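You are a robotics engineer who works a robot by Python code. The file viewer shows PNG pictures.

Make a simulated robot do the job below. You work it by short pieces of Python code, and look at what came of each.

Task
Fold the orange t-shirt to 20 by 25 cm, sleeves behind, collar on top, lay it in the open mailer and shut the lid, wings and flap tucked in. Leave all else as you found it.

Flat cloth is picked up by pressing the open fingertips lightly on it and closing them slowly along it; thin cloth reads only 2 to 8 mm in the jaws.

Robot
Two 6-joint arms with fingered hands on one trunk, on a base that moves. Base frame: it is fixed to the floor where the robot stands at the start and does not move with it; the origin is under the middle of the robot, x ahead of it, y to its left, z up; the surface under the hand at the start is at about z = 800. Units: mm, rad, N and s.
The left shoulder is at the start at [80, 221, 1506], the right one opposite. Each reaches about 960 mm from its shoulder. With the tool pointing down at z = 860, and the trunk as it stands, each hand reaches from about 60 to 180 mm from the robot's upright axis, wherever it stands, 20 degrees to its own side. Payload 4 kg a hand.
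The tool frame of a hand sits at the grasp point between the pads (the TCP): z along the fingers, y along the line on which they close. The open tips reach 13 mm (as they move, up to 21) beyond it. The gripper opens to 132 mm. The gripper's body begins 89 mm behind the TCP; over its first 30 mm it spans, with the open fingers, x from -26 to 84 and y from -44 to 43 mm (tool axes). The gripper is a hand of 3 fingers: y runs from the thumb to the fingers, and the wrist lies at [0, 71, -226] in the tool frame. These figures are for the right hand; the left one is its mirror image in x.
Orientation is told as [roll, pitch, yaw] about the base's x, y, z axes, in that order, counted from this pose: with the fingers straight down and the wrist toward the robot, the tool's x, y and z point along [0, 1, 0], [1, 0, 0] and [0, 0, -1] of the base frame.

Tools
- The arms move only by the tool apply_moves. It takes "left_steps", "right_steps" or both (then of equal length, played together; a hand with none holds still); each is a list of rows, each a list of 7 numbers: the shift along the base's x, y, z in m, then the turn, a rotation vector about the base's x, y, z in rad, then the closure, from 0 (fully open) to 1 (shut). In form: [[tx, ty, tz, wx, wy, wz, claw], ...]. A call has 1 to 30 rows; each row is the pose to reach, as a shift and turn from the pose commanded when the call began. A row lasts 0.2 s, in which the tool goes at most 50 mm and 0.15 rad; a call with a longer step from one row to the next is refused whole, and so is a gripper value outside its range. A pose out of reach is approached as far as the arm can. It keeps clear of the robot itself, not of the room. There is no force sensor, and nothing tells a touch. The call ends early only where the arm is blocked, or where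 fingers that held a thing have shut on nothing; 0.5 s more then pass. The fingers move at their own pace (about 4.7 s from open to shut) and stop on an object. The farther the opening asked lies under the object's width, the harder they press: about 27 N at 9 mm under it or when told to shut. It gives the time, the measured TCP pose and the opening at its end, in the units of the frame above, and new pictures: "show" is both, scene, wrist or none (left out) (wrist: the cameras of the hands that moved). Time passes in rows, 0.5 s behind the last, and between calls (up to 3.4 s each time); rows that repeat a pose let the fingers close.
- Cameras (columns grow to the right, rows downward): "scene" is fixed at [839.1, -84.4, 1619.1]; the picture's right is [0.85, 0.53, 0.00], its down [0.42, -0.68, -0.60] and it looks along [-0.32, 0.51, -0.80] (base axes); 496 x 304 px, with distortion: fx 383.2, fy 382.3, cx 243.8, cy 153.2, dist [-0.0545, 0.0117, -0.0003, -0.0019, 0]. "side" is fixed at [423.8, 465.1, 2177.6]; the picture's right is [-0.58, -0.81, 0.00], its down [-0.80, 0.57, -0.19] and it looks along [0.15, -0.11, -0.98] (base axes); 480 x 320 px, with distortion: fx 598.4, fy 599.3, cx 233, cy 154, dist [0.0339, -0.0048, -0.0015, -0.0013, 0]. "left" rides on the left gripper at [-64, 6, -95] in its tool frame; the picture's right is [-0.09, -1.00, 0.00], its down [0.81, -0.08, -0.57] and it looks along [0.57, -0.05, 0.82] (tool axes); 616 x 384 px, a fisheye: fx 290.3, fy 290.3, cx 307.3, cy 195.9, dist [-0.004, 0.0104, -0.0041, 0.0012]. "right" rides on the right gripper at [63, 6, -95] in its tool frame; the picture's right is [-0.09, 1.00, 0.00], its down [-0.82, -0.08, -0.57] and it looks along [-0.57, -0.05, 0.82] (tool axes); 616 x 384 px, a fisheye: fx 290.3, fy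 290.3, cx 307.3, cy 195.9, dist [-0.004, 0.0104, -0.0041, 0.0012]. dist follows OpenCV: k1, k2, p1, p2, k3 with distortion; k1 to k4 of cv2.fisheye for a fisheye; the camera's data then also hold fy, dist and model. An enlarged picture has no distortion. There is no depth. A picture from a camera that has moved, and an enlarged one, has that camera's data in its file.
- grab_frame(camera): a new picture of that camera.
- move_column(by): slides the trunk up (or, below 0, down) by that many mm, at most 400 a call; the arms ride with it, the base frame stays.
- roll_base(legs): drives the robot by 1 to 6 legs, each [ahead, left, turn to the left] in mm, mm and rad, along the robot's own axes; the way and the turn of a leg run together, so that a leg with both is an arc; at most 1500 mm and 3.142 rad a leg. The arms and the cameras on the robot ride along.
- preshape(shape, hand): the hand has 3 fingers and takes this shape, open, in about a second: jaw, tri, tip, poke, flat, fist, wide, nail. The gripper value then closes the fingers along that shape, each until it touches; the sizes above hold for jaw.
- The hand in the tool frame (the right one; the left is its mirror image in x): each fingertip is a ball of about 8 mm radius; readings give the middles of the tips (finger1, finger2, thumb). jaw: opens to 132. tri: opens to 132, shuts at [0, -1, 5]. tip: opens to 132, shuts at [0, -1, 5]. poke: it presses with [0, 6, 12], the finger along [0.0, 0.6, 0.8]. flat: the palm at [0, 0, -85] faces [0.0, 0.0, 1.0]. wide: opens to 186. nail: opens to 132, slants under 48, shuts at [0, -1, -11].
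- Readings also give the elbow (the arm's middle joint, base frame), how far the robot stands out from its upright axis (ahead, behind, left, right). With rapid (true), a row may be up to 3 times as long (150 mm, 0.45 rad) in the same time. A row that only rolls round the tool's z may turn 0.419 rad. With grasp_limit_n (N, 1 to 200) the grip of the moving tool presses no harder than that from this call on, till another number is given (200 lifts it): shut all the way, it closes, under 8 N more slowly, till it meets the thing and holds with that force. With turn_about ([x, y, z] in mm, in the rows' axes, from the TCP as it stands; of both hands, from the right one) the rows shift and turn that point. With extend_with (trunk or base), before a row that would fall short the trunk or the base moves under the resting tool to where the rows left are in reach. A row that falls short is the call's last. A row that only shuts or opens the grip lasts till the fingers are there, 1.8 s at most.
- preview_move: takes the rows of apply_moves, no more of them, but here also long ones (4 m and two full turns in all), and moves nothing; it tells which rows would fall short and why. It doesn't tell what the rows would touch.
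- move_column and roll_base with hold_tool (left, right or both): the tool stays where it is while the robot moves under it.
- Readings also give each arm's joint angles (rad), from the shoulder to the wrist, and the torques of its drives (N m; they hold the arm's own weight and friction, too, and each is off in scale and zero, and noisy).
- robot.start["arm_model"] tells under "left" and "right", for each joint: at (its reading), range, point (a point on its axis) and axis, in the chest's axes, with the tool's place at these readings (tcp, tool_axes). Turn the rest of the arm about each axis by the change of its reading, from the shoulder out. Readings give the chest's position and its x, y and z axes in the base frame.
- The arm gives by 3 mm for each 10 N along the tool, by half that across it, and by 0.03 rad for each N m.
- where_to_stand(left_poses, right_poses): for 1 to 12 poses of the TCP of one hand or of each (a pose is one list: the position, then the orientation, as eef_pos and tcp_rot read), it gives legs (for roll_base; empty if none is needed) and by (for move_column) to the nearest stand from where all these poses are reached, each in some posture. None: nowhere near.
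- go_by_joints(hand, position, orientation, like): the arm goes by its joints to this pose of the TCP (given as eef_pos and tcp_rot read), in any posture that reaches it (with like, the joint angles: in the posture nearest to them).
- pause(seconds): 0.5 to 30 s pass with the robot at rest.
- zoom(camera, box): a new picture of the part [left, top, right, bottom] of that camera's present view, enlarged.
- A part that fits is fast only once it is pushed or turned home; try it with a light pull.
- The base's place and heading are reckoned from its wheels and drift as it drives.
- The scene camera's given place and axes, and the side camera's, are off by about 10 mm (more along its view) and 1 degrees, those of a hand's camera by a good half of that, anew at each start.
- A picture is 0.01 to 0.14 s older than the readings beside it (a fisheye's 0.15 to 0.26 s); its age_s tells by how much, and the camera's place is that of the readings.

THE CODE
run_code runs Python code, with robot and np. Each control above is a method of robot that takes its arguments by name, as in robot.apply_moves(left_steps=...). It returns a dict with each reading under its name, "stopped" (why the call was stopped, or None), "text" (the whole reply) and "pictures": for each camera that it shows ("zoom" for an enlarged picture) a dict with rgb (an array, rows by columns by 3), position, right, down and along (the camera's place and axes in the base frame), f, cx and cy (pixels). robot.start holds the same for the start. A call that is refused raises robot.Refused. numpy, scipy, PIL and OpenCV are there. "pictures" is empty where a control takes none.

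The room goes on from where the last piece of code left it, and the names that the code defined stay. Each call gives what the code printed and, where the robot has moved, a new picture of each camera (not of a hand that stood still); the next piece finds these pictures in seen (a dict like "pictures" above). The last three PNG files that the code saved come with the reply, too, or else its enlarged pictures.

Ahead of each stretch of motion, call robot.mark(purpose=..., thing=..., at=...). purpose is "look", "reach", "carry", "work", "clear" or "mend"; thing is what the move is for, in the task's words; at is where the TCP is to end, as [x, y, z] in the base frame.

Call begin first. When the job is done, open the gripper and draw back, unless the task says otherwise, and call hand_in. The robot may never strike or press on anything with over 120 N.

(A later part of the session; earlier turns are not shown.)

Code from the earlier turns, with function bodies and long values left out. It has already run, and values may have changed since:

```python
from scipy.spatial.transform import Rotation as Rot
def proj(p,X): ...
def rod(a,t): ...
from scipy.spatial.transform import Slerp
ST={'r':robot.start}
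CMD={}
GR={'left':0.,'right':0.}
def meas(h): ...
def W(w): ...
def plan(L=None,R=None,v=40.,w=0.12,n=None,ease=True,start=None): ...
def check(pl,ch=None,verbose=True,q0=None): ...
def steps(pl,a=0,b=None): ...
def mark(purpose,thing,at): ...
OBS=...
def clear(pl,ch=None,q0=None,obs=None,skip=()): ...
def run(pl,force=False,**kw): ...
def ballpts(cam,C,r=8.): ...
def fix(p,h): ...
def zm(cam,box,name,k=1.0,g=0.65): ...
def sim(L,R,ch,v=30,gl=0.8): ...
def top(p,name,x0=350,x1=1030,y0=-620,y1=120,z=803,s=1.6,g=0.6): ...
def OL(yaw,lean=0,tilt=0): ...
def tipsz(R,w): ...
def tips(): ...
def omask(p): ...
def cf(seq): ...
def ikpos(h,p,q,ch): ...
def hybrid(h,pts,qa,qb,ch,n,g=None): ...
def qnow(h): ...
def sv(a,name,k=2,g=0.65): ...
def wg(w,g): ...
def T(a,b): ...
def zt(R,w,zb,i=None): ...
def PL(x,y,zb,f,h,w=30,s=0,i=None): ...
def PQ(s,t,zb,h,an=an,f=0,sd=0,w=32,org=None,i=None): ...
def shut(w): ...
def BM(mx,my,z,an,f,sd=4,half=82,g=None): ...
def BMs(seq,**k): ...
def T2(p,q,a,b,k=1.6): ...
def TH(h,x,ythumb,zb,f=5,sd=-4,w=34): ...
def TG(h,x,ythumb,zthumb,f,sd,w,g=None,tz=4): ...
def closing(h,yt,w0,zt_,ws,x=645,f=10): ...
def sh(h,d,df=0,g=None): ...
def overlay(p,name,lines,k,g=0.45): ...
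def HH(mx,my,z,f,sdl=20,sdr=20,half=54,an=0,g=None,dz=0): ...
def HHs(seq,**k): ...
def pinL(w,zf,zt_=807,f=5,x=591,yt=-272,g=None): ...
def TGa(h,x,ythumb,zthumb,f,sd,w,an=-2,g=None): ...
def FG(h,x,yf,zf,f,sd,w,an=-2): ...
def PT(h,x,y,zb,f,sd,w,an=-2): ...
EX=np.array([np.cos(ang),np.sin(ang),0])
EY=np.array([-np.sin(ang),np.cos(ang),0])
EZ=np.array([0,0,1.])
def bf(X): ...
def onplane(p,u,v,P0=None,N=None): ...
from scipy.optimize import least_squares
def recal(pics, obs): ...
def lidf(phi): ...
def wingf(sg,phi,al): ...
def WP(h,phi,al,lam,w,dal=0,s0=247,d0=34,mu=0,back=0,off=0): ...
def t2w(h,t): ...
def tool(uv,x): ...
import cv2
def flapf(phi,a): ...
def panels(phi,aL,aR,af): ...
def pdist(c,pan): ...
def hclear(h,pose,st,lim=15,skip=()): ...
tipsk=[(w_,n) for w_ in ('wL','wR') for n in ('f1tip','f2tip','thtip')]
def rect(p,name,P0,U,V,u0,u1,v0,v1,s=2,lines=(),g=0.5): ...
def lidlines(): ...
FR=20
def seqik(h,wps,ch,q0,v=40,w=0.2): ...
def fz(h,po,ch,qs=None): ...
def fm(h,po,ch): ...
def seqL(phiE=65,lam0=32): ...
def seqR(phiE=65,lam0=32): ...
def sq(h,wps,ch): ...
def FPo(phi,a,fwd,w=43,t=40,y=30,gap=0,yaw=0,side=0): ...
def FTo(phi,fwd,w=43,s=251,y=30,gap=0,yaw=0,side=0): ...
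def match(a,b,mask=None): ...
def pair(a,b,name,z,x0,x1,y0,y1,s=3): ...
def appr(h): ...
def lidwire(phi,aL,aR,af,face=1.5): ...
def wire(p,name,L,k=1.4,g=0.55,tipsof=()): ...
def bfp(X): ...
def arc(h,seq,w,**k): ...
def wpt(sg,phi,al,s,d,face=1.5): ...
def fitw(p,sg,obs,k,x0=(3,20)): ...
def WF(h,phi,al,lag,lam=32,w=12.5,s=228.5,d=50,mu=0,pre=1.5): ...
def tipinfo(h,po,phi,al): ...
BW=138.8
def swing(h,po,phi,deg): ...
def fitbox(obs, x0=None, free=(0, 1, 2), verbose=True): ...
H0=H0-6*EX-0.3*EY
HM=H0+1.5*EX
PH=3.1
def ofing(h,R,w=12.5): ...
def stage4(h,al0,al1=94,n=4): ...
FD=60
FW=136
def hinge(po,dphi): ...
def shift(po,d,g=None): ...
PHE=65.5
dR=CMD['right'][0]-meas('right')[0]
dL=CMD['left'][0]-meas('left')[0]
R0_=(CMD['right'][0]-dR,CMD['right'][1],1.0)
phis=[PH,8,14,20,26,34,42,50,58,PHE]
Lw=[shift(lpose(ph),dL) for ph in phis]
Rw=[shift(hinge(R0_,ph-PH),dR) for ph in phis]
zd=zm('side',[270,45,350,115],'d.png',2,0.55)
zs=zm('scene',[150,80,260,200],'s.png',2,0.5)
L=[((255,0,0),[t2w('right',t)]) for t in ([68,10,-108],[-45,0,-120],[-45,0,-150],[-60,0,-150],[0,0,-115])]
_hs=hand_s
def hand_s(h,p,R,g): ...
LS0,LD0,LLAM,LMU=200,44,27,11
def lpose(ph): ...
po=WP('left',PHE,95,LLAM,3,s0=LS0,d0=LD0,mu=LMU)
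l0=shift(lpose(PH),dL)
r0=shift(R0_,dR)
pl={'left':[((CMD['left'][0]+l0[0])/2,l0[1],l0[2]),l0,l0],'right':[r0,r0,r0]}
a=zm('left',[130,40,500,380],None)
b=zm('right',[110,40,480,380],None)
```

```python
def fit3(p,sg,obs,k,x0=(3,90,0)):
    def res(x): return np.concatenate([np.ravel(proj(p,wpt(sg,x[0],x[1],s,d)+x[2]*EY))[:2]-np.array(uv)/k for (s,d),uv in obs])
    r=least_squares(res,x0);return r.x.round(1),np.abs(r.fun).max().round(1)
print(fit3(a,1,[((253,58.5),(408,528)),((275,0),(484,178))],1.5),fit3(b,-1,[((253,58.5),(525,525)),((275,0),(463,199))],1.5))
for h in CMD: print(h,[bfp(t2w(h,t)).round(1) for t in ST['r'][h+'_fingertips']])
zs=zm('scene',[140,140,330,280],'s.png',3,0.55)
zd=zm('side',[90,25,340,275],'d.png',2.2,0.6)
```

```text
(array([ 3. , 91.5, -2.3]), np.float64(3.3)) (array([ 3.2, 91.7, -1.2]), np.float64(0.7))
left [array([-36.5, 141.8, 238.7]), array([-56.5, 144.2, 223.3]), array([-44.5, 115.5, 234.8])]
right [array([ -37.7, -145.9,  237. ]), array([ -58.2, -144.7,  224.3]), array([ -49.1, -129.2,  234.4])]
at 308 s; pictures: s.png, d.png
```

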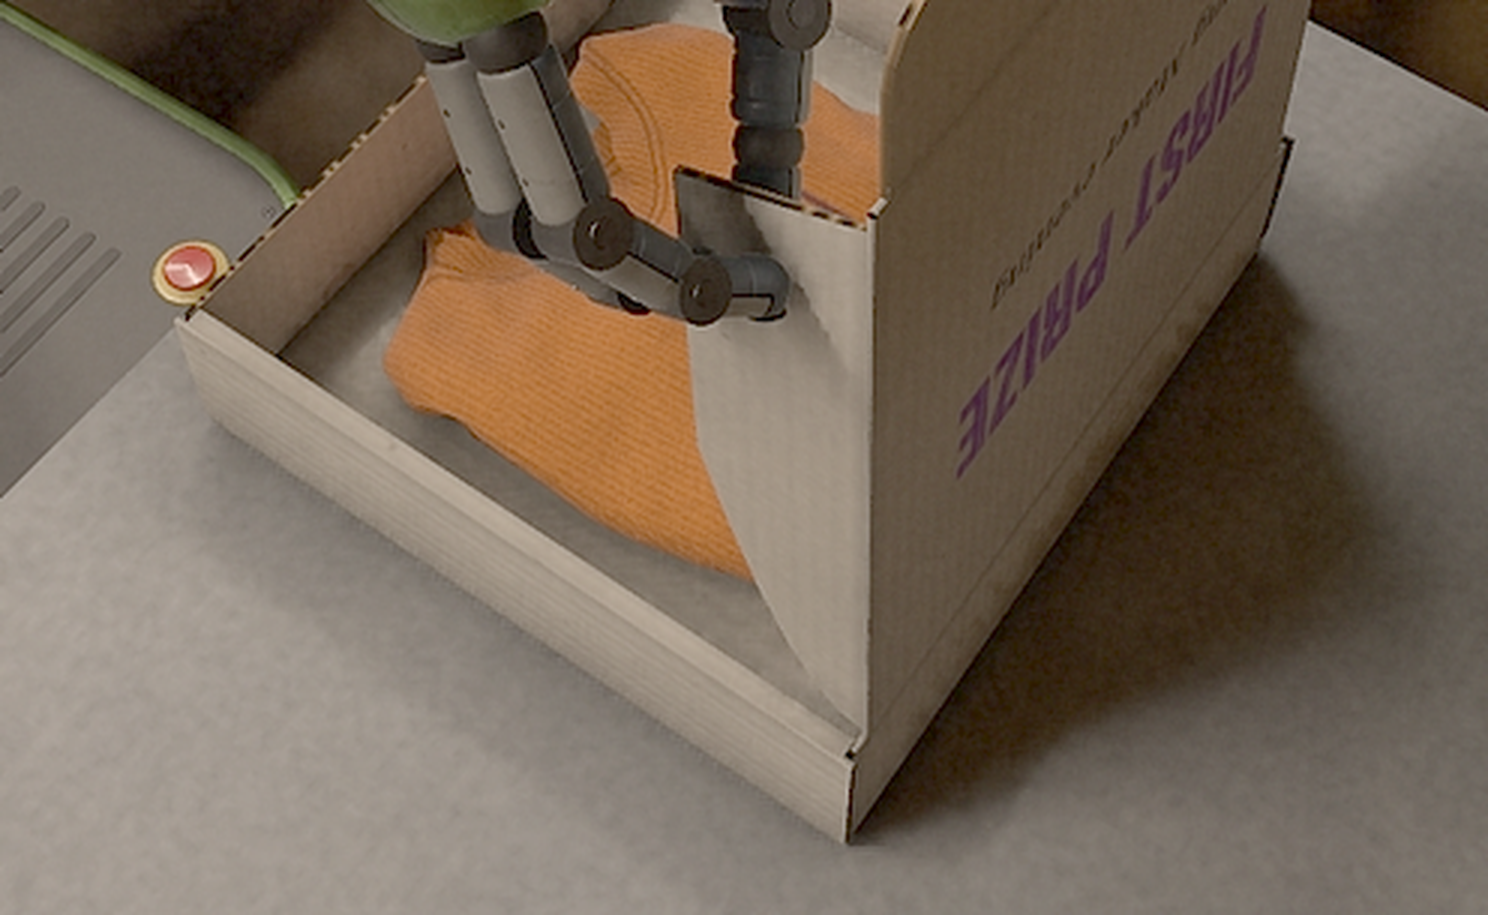

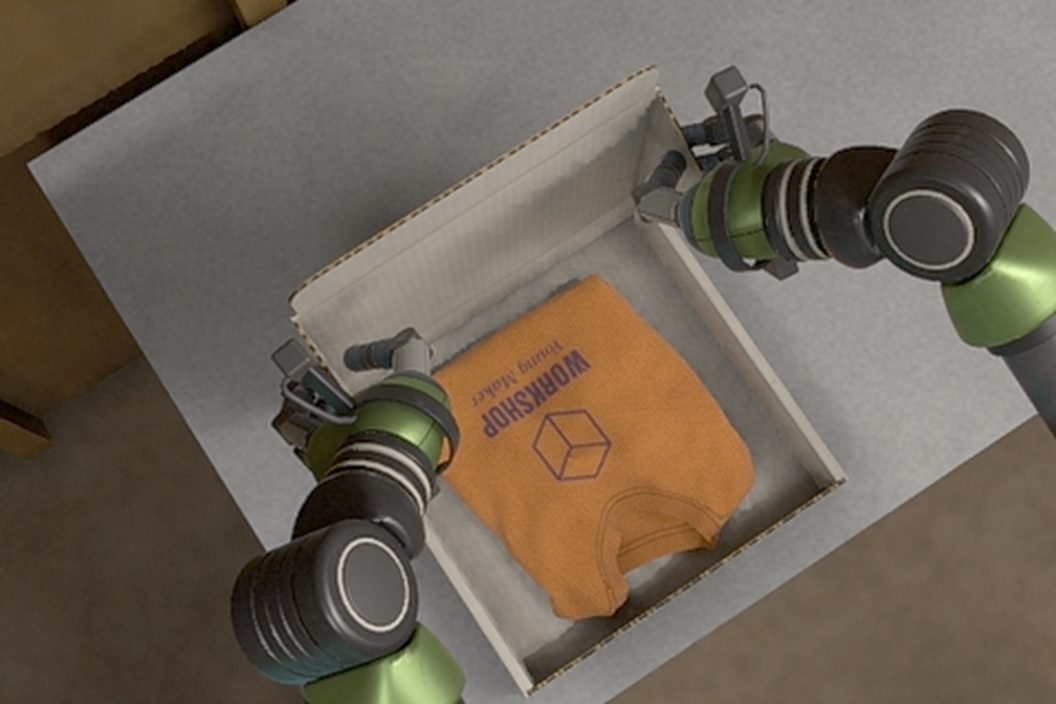

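```python
H0=H0-1.6*EY;HM=H0+1.5*EX
RB=(CMD['right'][0]-dR+5*EY,CMD['right'][1],1.0)
eL=(CMD['left'][0]-5*EY)-shift(lpose(PH),dL)[0];print(eL)
def LP(ph): return shift(lpose(ph),dL+eL)
def RP(ph): return shift(hinge(RB,ph-PH),dR)
phs=[PH+0.2,4.5,7,10,13,16,19,22,24.5,26]
pl={'left':[LP(p_) for p_ in phs],'right':[RP(p_) for p_ in phs]}
mark('work','the lid',pl['right'][-1][0]);check(pl)
run(pl);tips()
a=zm('left',[130,40,500,380],None);b=zm('right',[110,40,480,380],None)
wire(a,'l.png',lidwire(26,98,98,0),1.5,0.5,tipsof=['left']);wire(b,'r.png',lidwire(26,98,98,0),1.5,0.42,tipsof=['right'])
zs=zm('scene',[140,140,330,280],'s.png',3,0.55)
```

```text
[-0.08 -3.4   0.  ]
left 10 rows bad [] min margin 0.70 (0, 4) max dq 0.09 q [0.03, 0.09, 1.63, 1.06, -0.99, 0.94]
right 10 rows bad [] min margin 0.75 (0, 4) max dq 0.07 q [-0.13, 0.02, 1.8, 0.78, -0.83, 1.22]
t 310.9 stopped None base [-97.0, 320.6, 0.004] chest [-93.0, 318.3, 1499.6]
  left [582.1, 464.9, 1030.6] [-56.09   8.42  89.78] w 12.2 q [0.03, 0.08, 0.0, 1.65, 1.04, -0.99, 0.96] cmd [ 585.38  463.74 1027.52]
  right [567.2, 214.7, 1065.6] [ 58.1    5.73 -95.11] w 4.0 q [-0.13, 0.02, 0.0, 1.82, 0.77, -0.83, 1.23] cmd [ 569.06  217.03 1062.23]
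left [[-12.5, 9.3, 2.9], [11.7, 17.7, 6.1], [-0.2, -13.2, 3.4]] bottoms [1029.9  1007.04 1022.82] tau [-2.27, 10.11, 2.03, 7.07, 0.85, -0.02, -0.1]
right [[12.1, 11.0, 5.1], [-11.7, 12.1, 5.0], [0.6, -4.4, 2.0]] bottoms [1064.04 1043.88 1057.49] tau [-2.31, 9.83, -0.21, 7.66, 1.18, -0.22, 0.1]
at 311 s; pictures: scene, right, left, side, l.png, r.png, s.png
```

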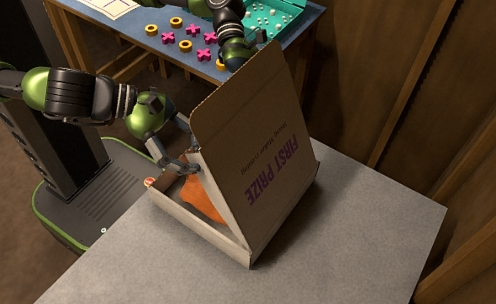

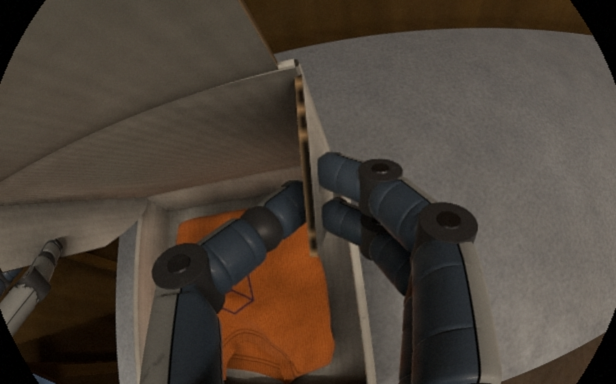

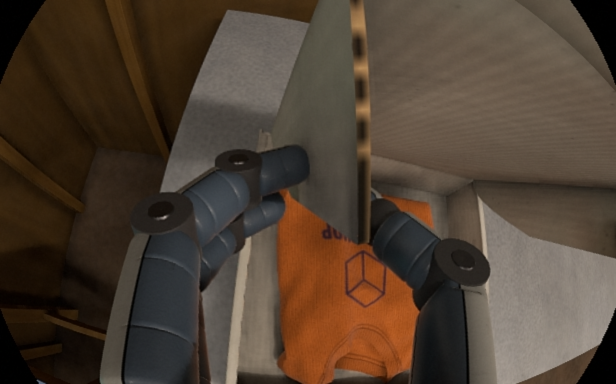

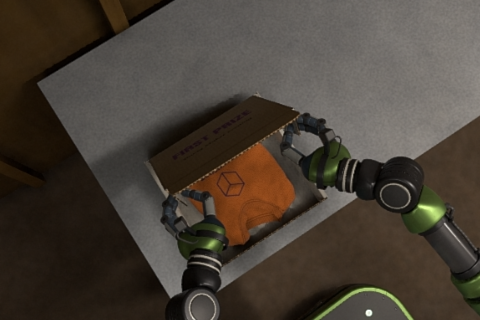

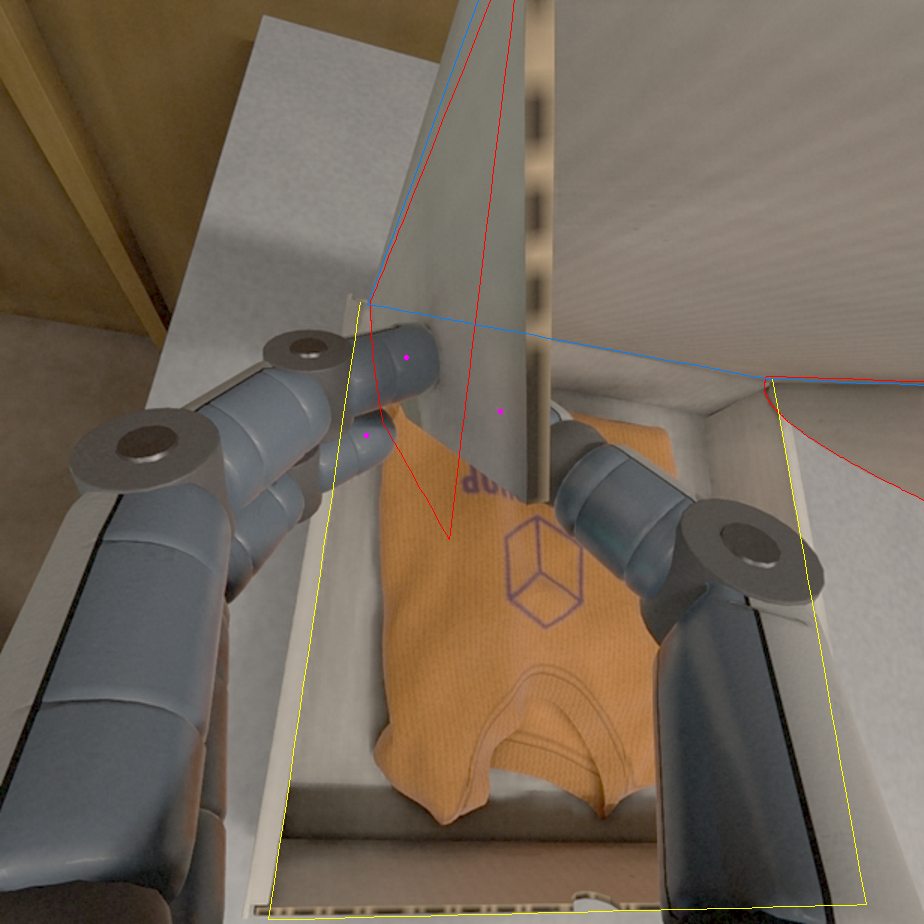

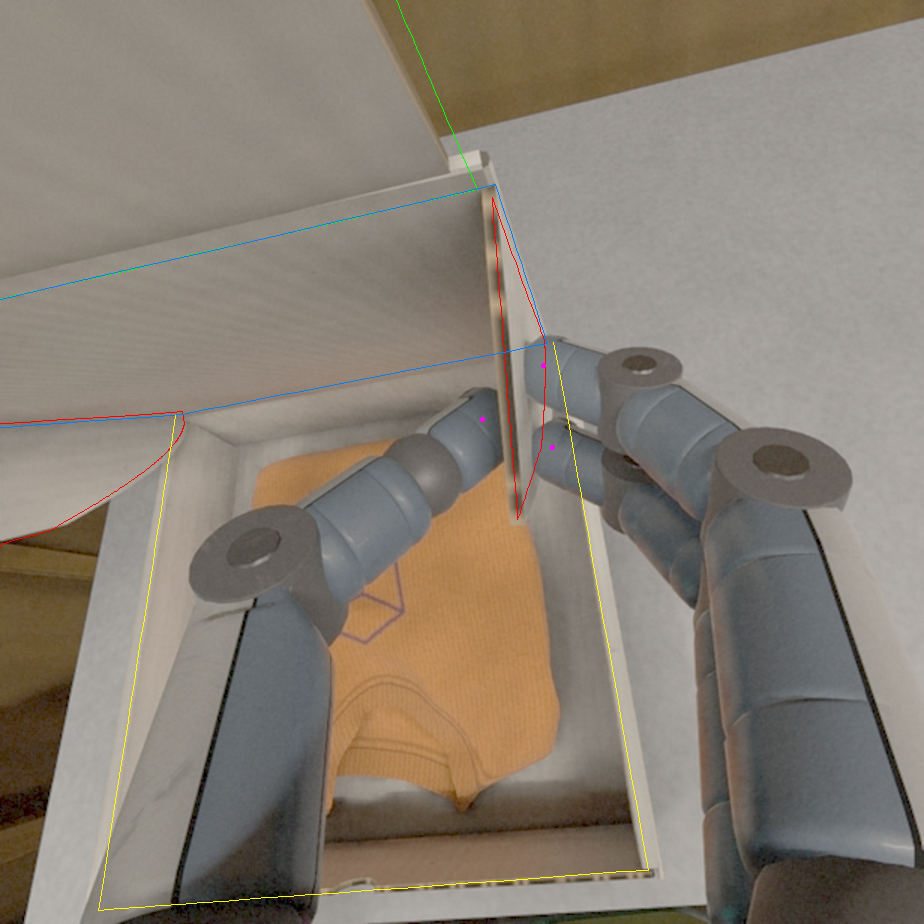

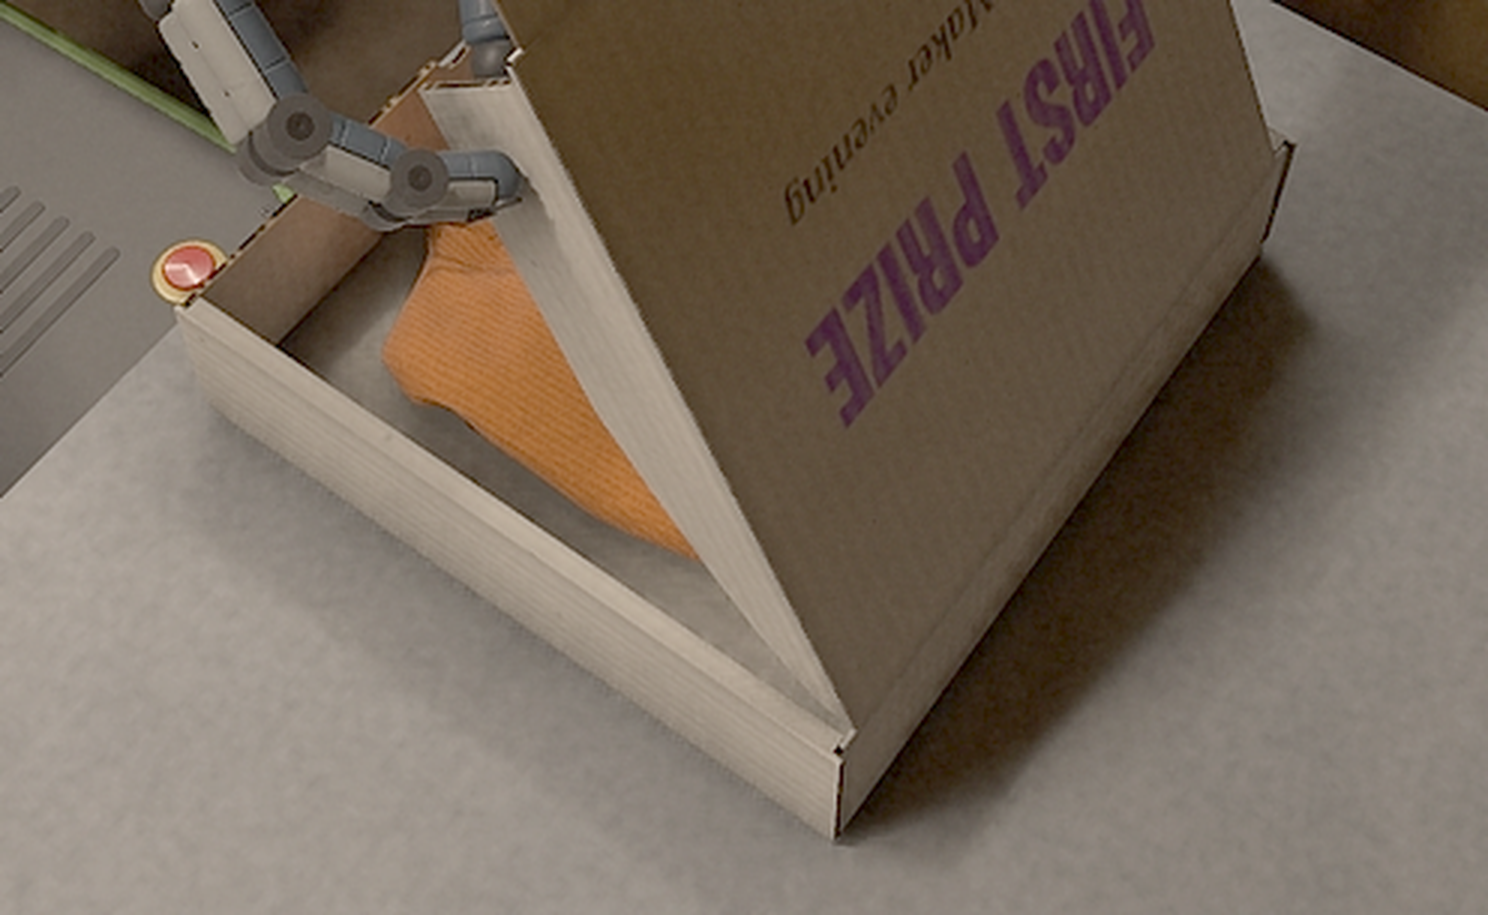

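```python
a2=zm('left',[230,130,410,270],'l2.png',1.6,0.5)
def sideobs(): 
    return zm('side',[130,80,340,290],None)
zd=zm('side',[130,80,340,290],'d.png',2.6,0.55)
for h in CMD: print(h,[bfp(t2w(h,t)).round(1) for t in ST['r'][h+'_fingertips']])
x=fitbox([(a,1.5,(268,906),(-287,143.3,0)),(a,1.5,(764,383),(0,-143.3,0)),(b,1.5,(640,873),(-287,-143.3,0)),(b,1.5,(184,416),(0,143.3,0))])
print(fit3(a,1,[((253,58.5),(549,498)),((122,58.5),(392,405))],1.5,x0=(26,100,0)),fit3(b,-1,[((253,58.5),(510,522)),((275,0),(482,193))],1.5,x0=(26,100,0)))
```

```text
left [array([-120. ,  133.6,  171.4]), array([-131. ,  138.5,  148.5]), array([-126. ,  109.7,  164.3])]
right [array([-128.3, -139.9,  205.5]), array([-140.8, -138.2,  185.4]), array([-135.9, -123.3,  199. ])]
box shift [ 1.06 -0.42 -0.65] res [-2.1  2.1  6.4 -1.8  1.1 -0.4 -5.3 -3.2]
(array([ 25.4, 113.7,   4. ]), np.float64(15.0)) (array([25.9, 98.1,  1.5]), np.float64(2.7))
at 311 s; pictures: l2.png, d.png
```

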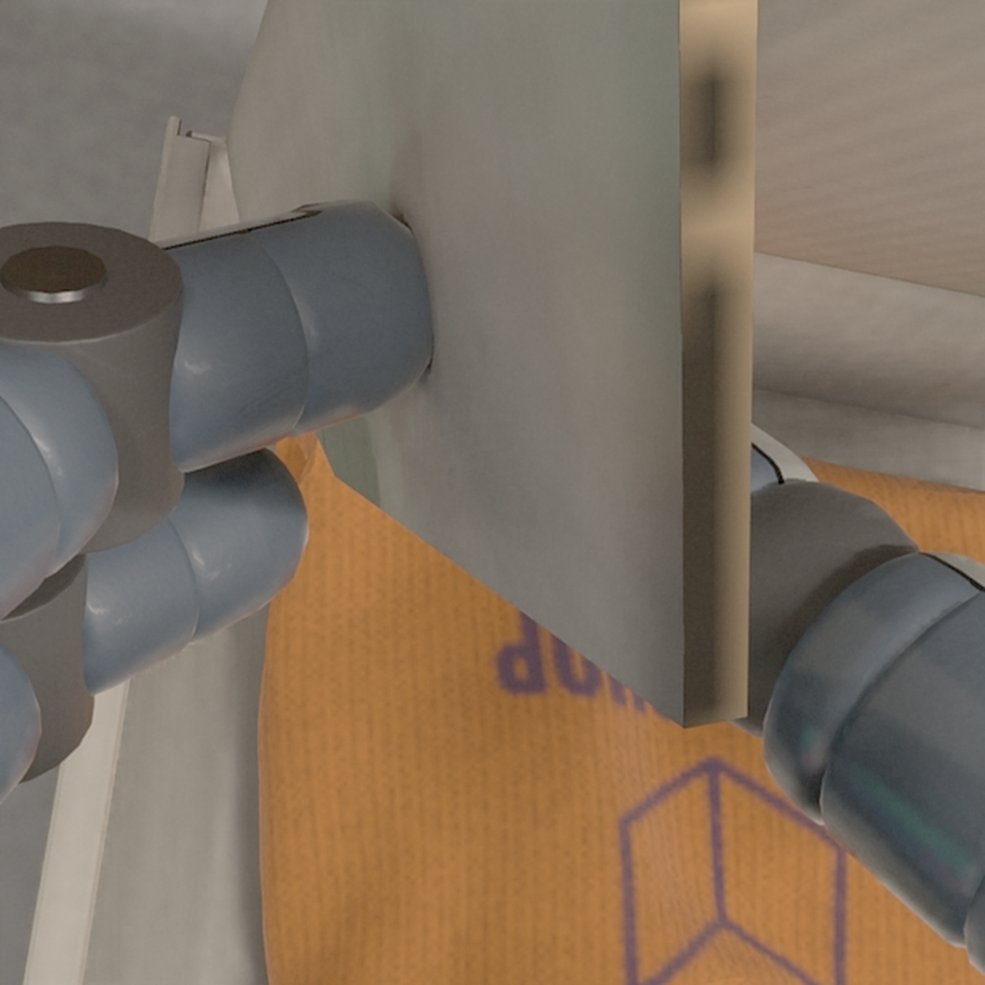

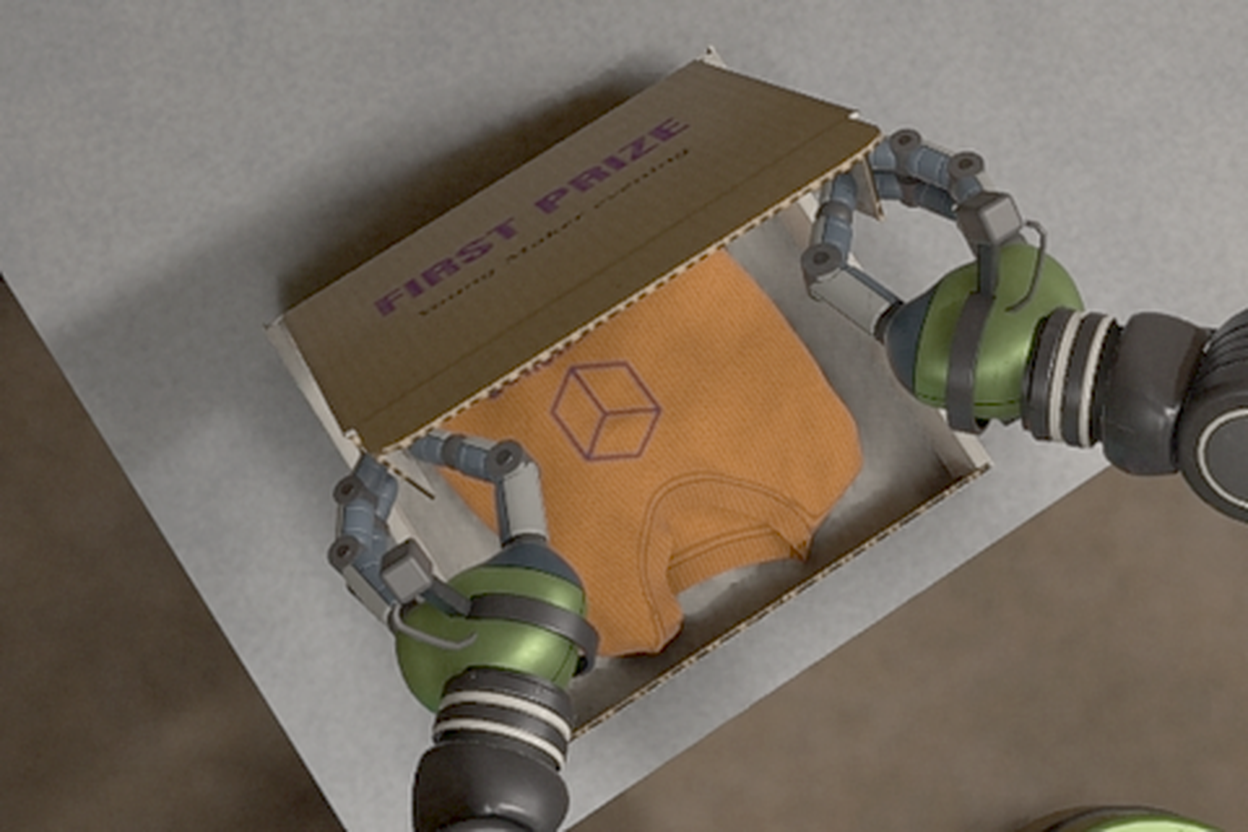

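```python
LS0,LD0,LLAM,LMU=200,42.5,28.5,11
l26=(*CMD['left'],GR['left']);r26=(*CMD['right'],GR['right'])
dL2=CMD['left'][0]-meas('left')[0]
Lend=shift(WP('left',PHE,97,LLAM,12.5,s0=LS0,d0=LD0,mu=LMU,off=4.8),dL2)
Lend_in_start=hinge(Lend,26-PHE)
def blend(A,B,t):
    return (A[0]+(B[0]-A[0])*t,Slerp([0,1],Rot.from_matrix([A[1],B[1]]))(t).as_matrix(),A[2]+(B[2]-A[2])*t)
phs=[27.2,29.5,33,36.5,40,43.5,47,50.5,54,57,60,62.5,64.5,PHE]
pl={'left':[hinge(blend(l26,Lend_in_start,(p_-26)/(PHE-26)),p_-26) for p_ in phs],'right':[shift(hinge(r26,p_-26),[0,0,-2*min(1,(p_-26)/8)]) for p_ in phs]}
print(hclear('left',shift(pl['left'][-1],-dL2),(PHE,97,98,0),skip=tipsk,lim=30),hclear('right',(*pl['right'][-1][:2],W(3)),(PHE,97,98,0),skip=tipsk,lim=30))
mark('work','the lid',pl['right'][-1][0]);check(pl)
run(pl);tips()
a=zm('left',[0,0,616,384],None);b=zm('right',[110,0,480,380],None)
wire(a,'l.png',lidwire(PHE,98,98,0),1.7,0.5,tipsof=['left']);wire(b,'r.png',lidwire(PHE,98,98,0),1.5,0.42,tipsof=['right'])
zs=zm('scene',[120,110,340,280],'s.png',3,0.55)
```

```text
{'lid': (21.8, 'f1tip'), 'wL': (4.9, 'f2d'), 'flap': (25.0, 'cam'), 'sideL': (14.0, 'palm'), 'front': (14.7, 'palm')} {'lid': (18.9, 'f1tip'), 'wR': (-3.6, 'f1d'), 'flap': (25.5, 'cam'), 'sideR': (26.0, 'f2p'), 'front': (25.5, 'f2p')}
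left 14 rows bad [] min margin 0.69 (13, 2) max dq 0.16 q [0.15, 0.15, 0.72, 2.0, -1.28, -0.76]
right 14 rows bad [] min margin 0.31 (13, 3) max dq 0.29 q [-0.21, -0.05, 0.98, 2.55, -0.93, -1.1]
t 314.3 stopped None base [-97.0, 320.7, 0.006] chest [-92.8, 318.8, 1499.6]
  left [510.6, 473.7, 909.9] [-93.97   5.73  77.41] w 12.5 q [0.14, 0.12, 0.0, 0.78, 2.0, -1.26, -0.74] cmd [513.09 472.13 908.23]
  right [474.5, 218.1, 930.9] [ 97.8    6.59 -90.41] w 4.3 q [-0.2, -0.07, 0.0, 1.02, 2.53, -0.92, -1.08] cmd [476.07 219.22 927.83]
left [[-12.5, 9.3, 2.9], [11.7, 17.7, 6.1], [-0.2, -13.2, 3.4]] bottoms [913.58 888.94 903.65] tau [-1.2, 9.66, 1.04, 5.81, 0.34, -1.37, -0.32]
right [[11.9, 10.5, 4.6], [-11.7, 12.1, 5.0], [0.6, -4.4, 2.0]] bottoms [934.03 910.67 924.27] tau [-0.86, 7.21, -0.01, 6.36, -0.4, -0.78, 0.12]
at 314 s; pictures: scene, right, left, side, l.png, r.png, s.png
```

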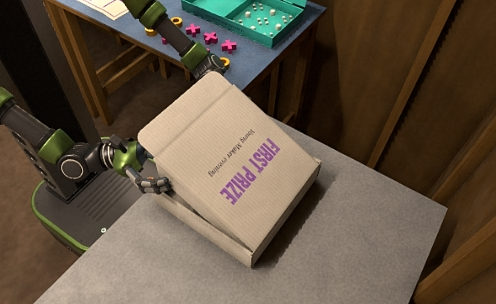

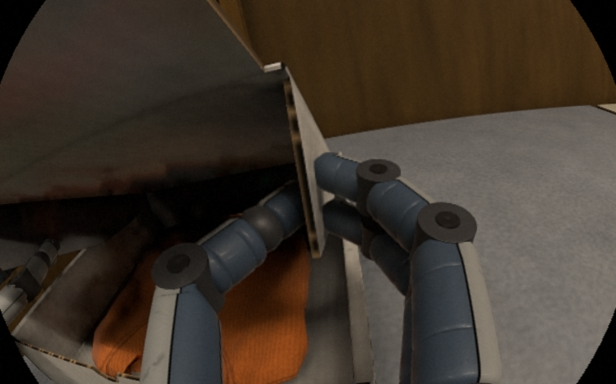

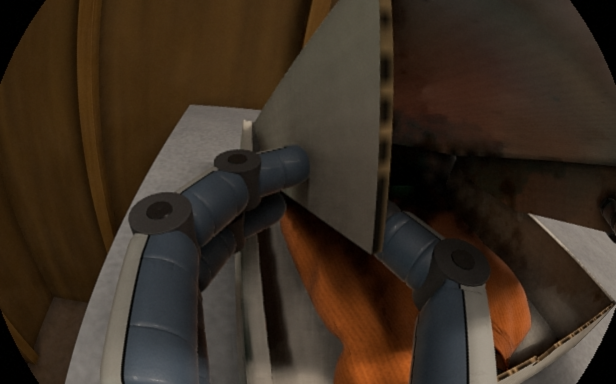

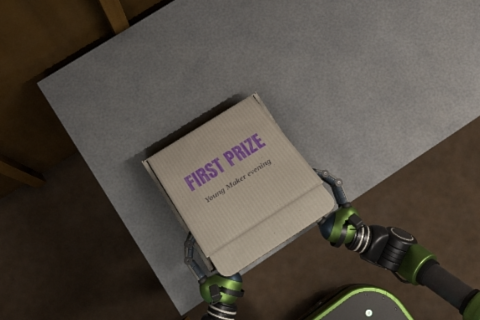

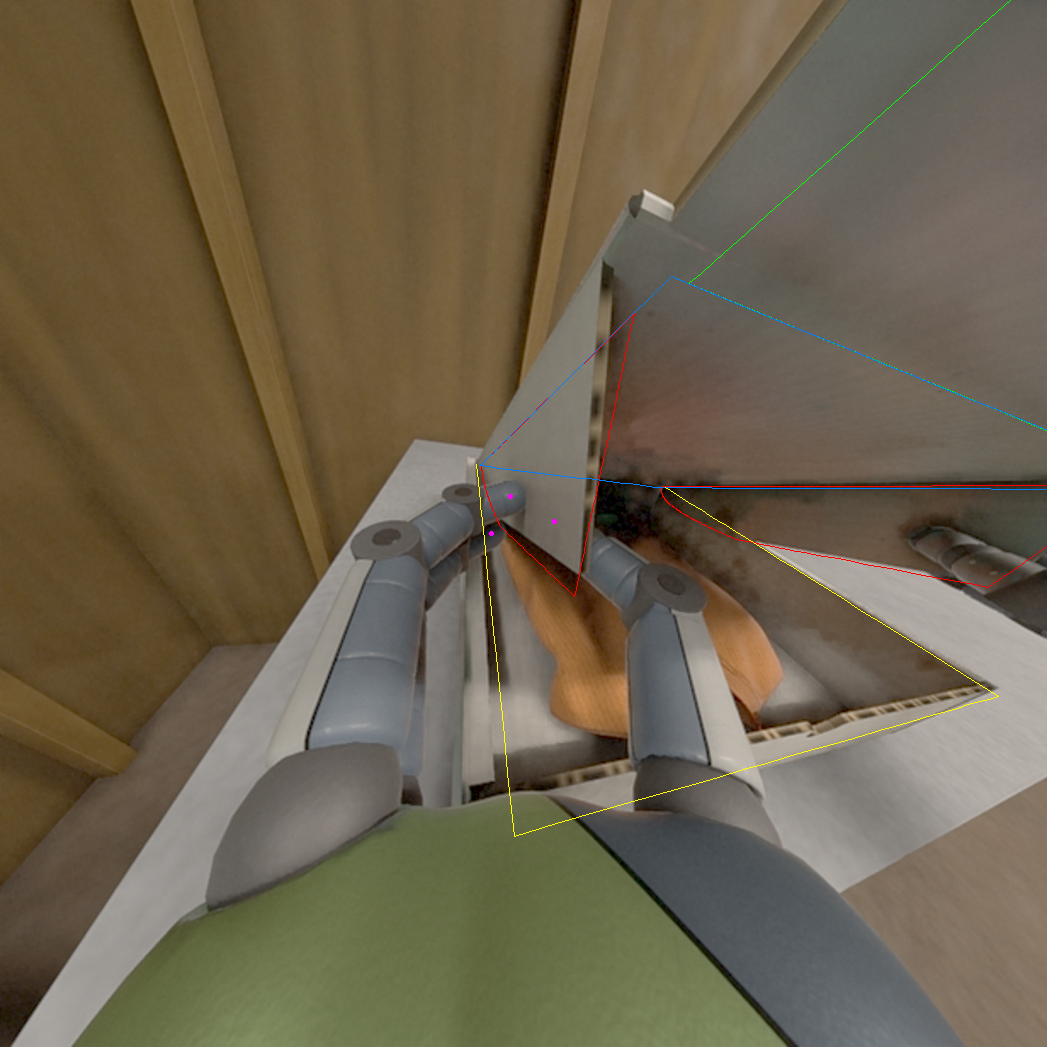

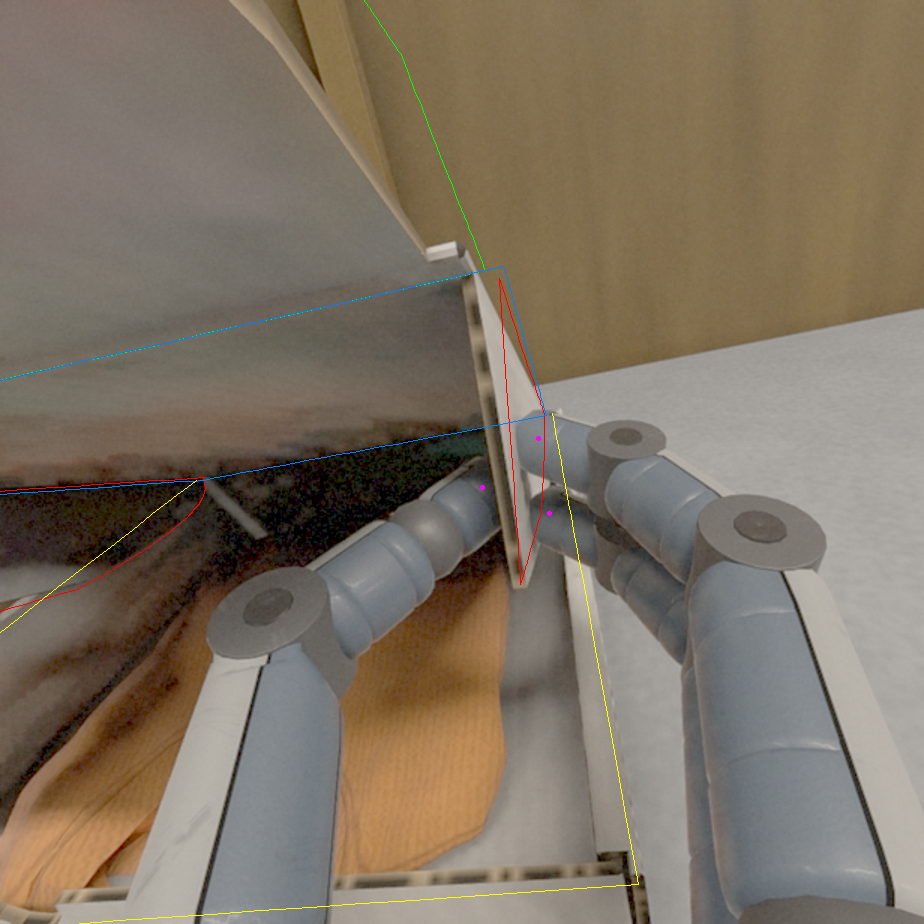

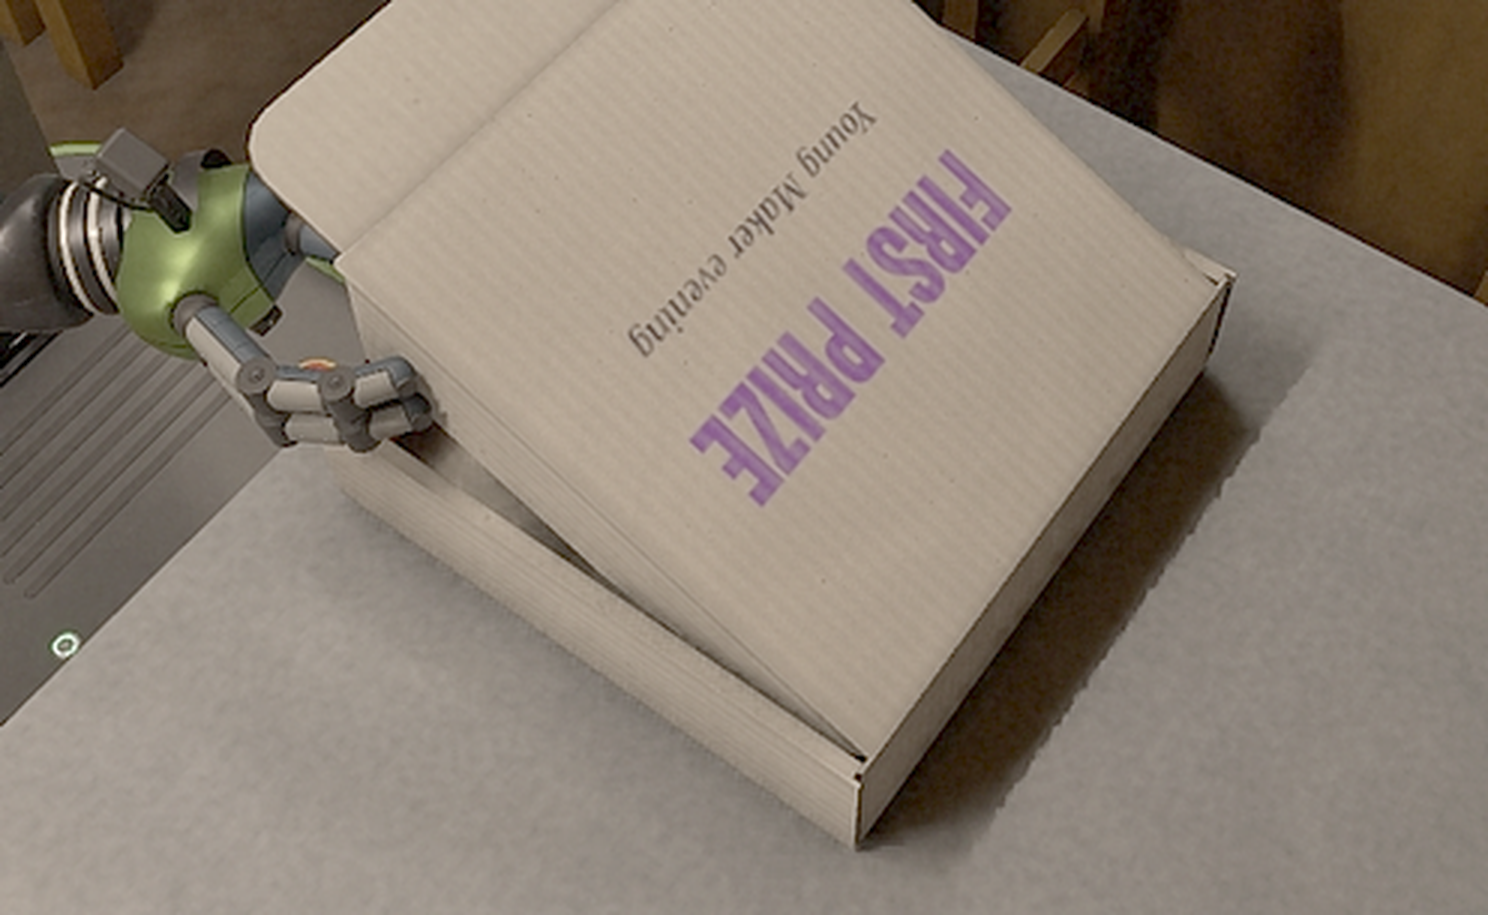

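```python
def frame(x):
    Rz=rod([0,0,1],np.radians(x[2]));return H0+x[0]*EX+x[1]*EY,Rz@EX,Rz@EY
def mpt(x,kind,*q):
    o,ex,ey=frame(x);ph=np.radians(x[3]);es=-np.sin(ph)*ex+np.cos(ph)*EZ;en=-np.cos(ph)*ex-np.sin(ph)*EZ;hm=o+1.5*ex
    if kind=='b': return o+q[0]*ex+q[1]*ey+q[2]*EZ
    if kind=='l': return hm+q[0]*es+q[1]*ey+q[2]*en
    if kind=='w':
        sg=q[0];al=np.radians(x[4] if sg>0 else x[5]);ed=np.cos(al)*sg*ey+np.sin(al)*en;nw=np.cos(al)*en-np.sin(al)*sg*ey
        return hm+q[1]*es+sg*BW*ey+q[2]*ed+1.5*nw
def fitall(obs,x0):
    def res(x):
        r=[]
        for p,k,uv,kind,*q in obs:
            X=mpt(x,kind,*q);d=(X-np.array(p['position']))@np.array(p['along']);D=np.linalg.norm(X-np.array(p['position']))
            e=(np.ravel(proj(p,X))[:2]-((np.array(uv)+0.5)/k-0.5))*d/p['f']*(d/D)
            r+=list(e/(1+D/150))
        return np.array(r)
    s=least_squares(res,x0);print('fit',s.x.round(2),'res',s.fun.round(1));return s.x
obs=[(a,1.7,(640,214),'l',284,138.3,1.5),(a,1.7,(606,265),'w',1,275,1.5),(a,1.7,(586,570),'w',1,253,58.5),(a,1.7,(494,782),'b',-285,143.3,0),(a,1.7,(985,686),'b',-287,-143.3,0),(a,1.7,(476,458),'b',0,143.3,0),
 (b,1.5,(458,255),'l',284,-138.3,1.5),(b,1.5,(464,277),'w',-1,275,1.5),(b,1.5,(513,586),'w',-1,253,58.5),(b,1.5,(598,855),'b',-285,-143.3,0)]
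xf=fitall(obs,[0,0,0,65,98,98])
zd=zm('side',[130,80,360,290],'d.png',2.8,0.7)
for h in CMD: print(h,[bfp(t2w(h,t)).round(1) for t in ST['r'][h+'_fingertips']])
```

```text
fit [  2.54   2.2   -0.77  64.61 107.5   93.74] res [-1.   1.4 -0.8  2.1 -0.2 -0.7 -0.5  2.5  0.6  0.8 -0.5  1.9  0.1 -0.8  0.1 -0.7 -0.1 -2.1  0.7  1.4]
left [array([-196.8,  140. ,   55.1]), array([-190.9,  144.9,   30.4]), array([-200.1,  116.5,   45.2])]
right [array([-227.8, -138.1,   75.5]), array([-224.2, -137. ,   52.2]), array([-229.1, -122. ,   65.8])]
at 314 s; pictures: d.png
```

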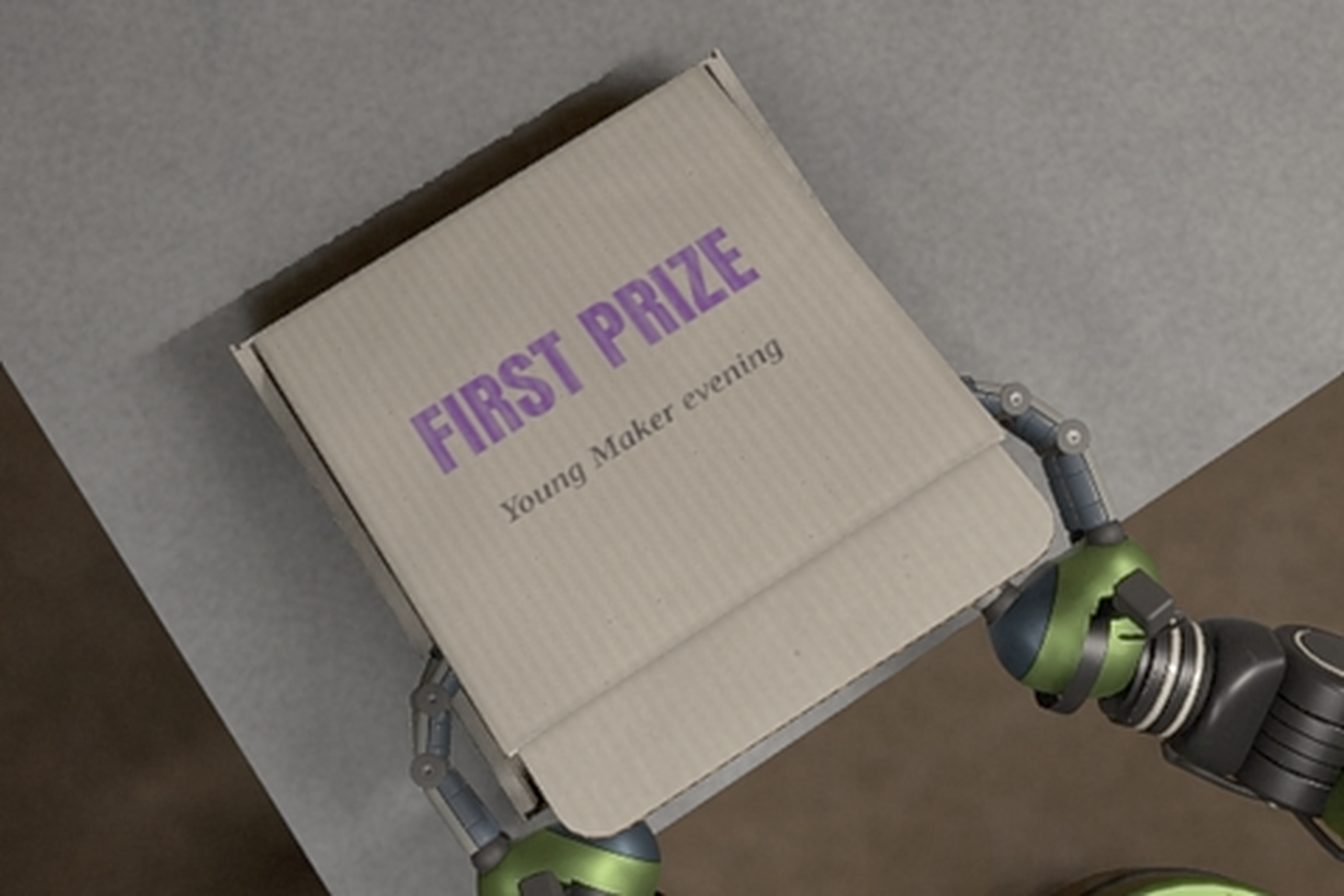

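```python
H0,EX,EY=frame(xf);HM=H0+1.5*EX;PHE=float(xf[3]);YAW=np.degrees(np.arctan2(EX[1],EX[0]));print(H0,YAW)
Hh=cv2.getPerspectiveTransform(np.float32([(258,343),(703,66),(1004,438),(512,755)]),np.float32([(0,140),(0,-140),(284,-140),(284,140)]))
print(cv2.perspectiveTransform(np.float32([[(640,824),(850,686),(1035,568),(1052,520),(560,818),(590,836),(521,752),(999,444),(760,597)]]),Hh)[0].round(1))
es,en=lidf(PHE)
def lidc(X): d=np.array(X)-HM;return np.array([d@es,d@EY,d@en]).round(1)
for h in CMD: print(h,lidc(meas(h)[0]),[lidc(t2w(h,t)) for t in ST['r'][h+'_fingertips']])
print(hclear('left',(*meas('left'),W(8)),(PHE,105,94,0),skip=tipsk,lim=30),[hclear('left',(*meas('left'),W(3)),(PHE,105,94,a_),lim=50).get('flap') for a_ in range(0,120,15)])
```

```text
[710.95 341.1  866.5 ] -2.1177711335993634
[[ 349.1  106.7]
 [ 348.5   -9.5]
 [ 349.5 -112.5]
 [ 333.7 -133.1]
 [ 324.7  136.4]
 [ 340.6  129. ]
 [ 285.2  135.7]
 [ 285.2 -136.2]
 [ 284.8    0.7]]
left [205.3 125.1  49.4] [array([206.7, 135.1,  37.1]), array([190.9, 140.1,  56.9]), array([205.2, 111.6,  47.4])]
right [ 238.3 -131.6   41.8] [array([ 240.1, -143.4,   30.4]), array([ 226.9, -142.2,   49.9]), array([ 237.3, -127.3,   39.8])]
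{'lid': (27.3, 'f1tip'), 'wL': (4.5, 'f1d'), 'flap': (27.6, 'cam'), 'sideL': (13.6, 'palm'), 'front': (13.7, 'palm')} [(27.6, 'cam'), (19.3, 'cam'), (12.0, 'cam'), (8.5, 'cam'), (11.2, 'cam'), (18.2, 'cam'), (13.6, 'thp'), (7.2, 'thp')]
at 314 s; pictures: none, as the robot has not moved
```

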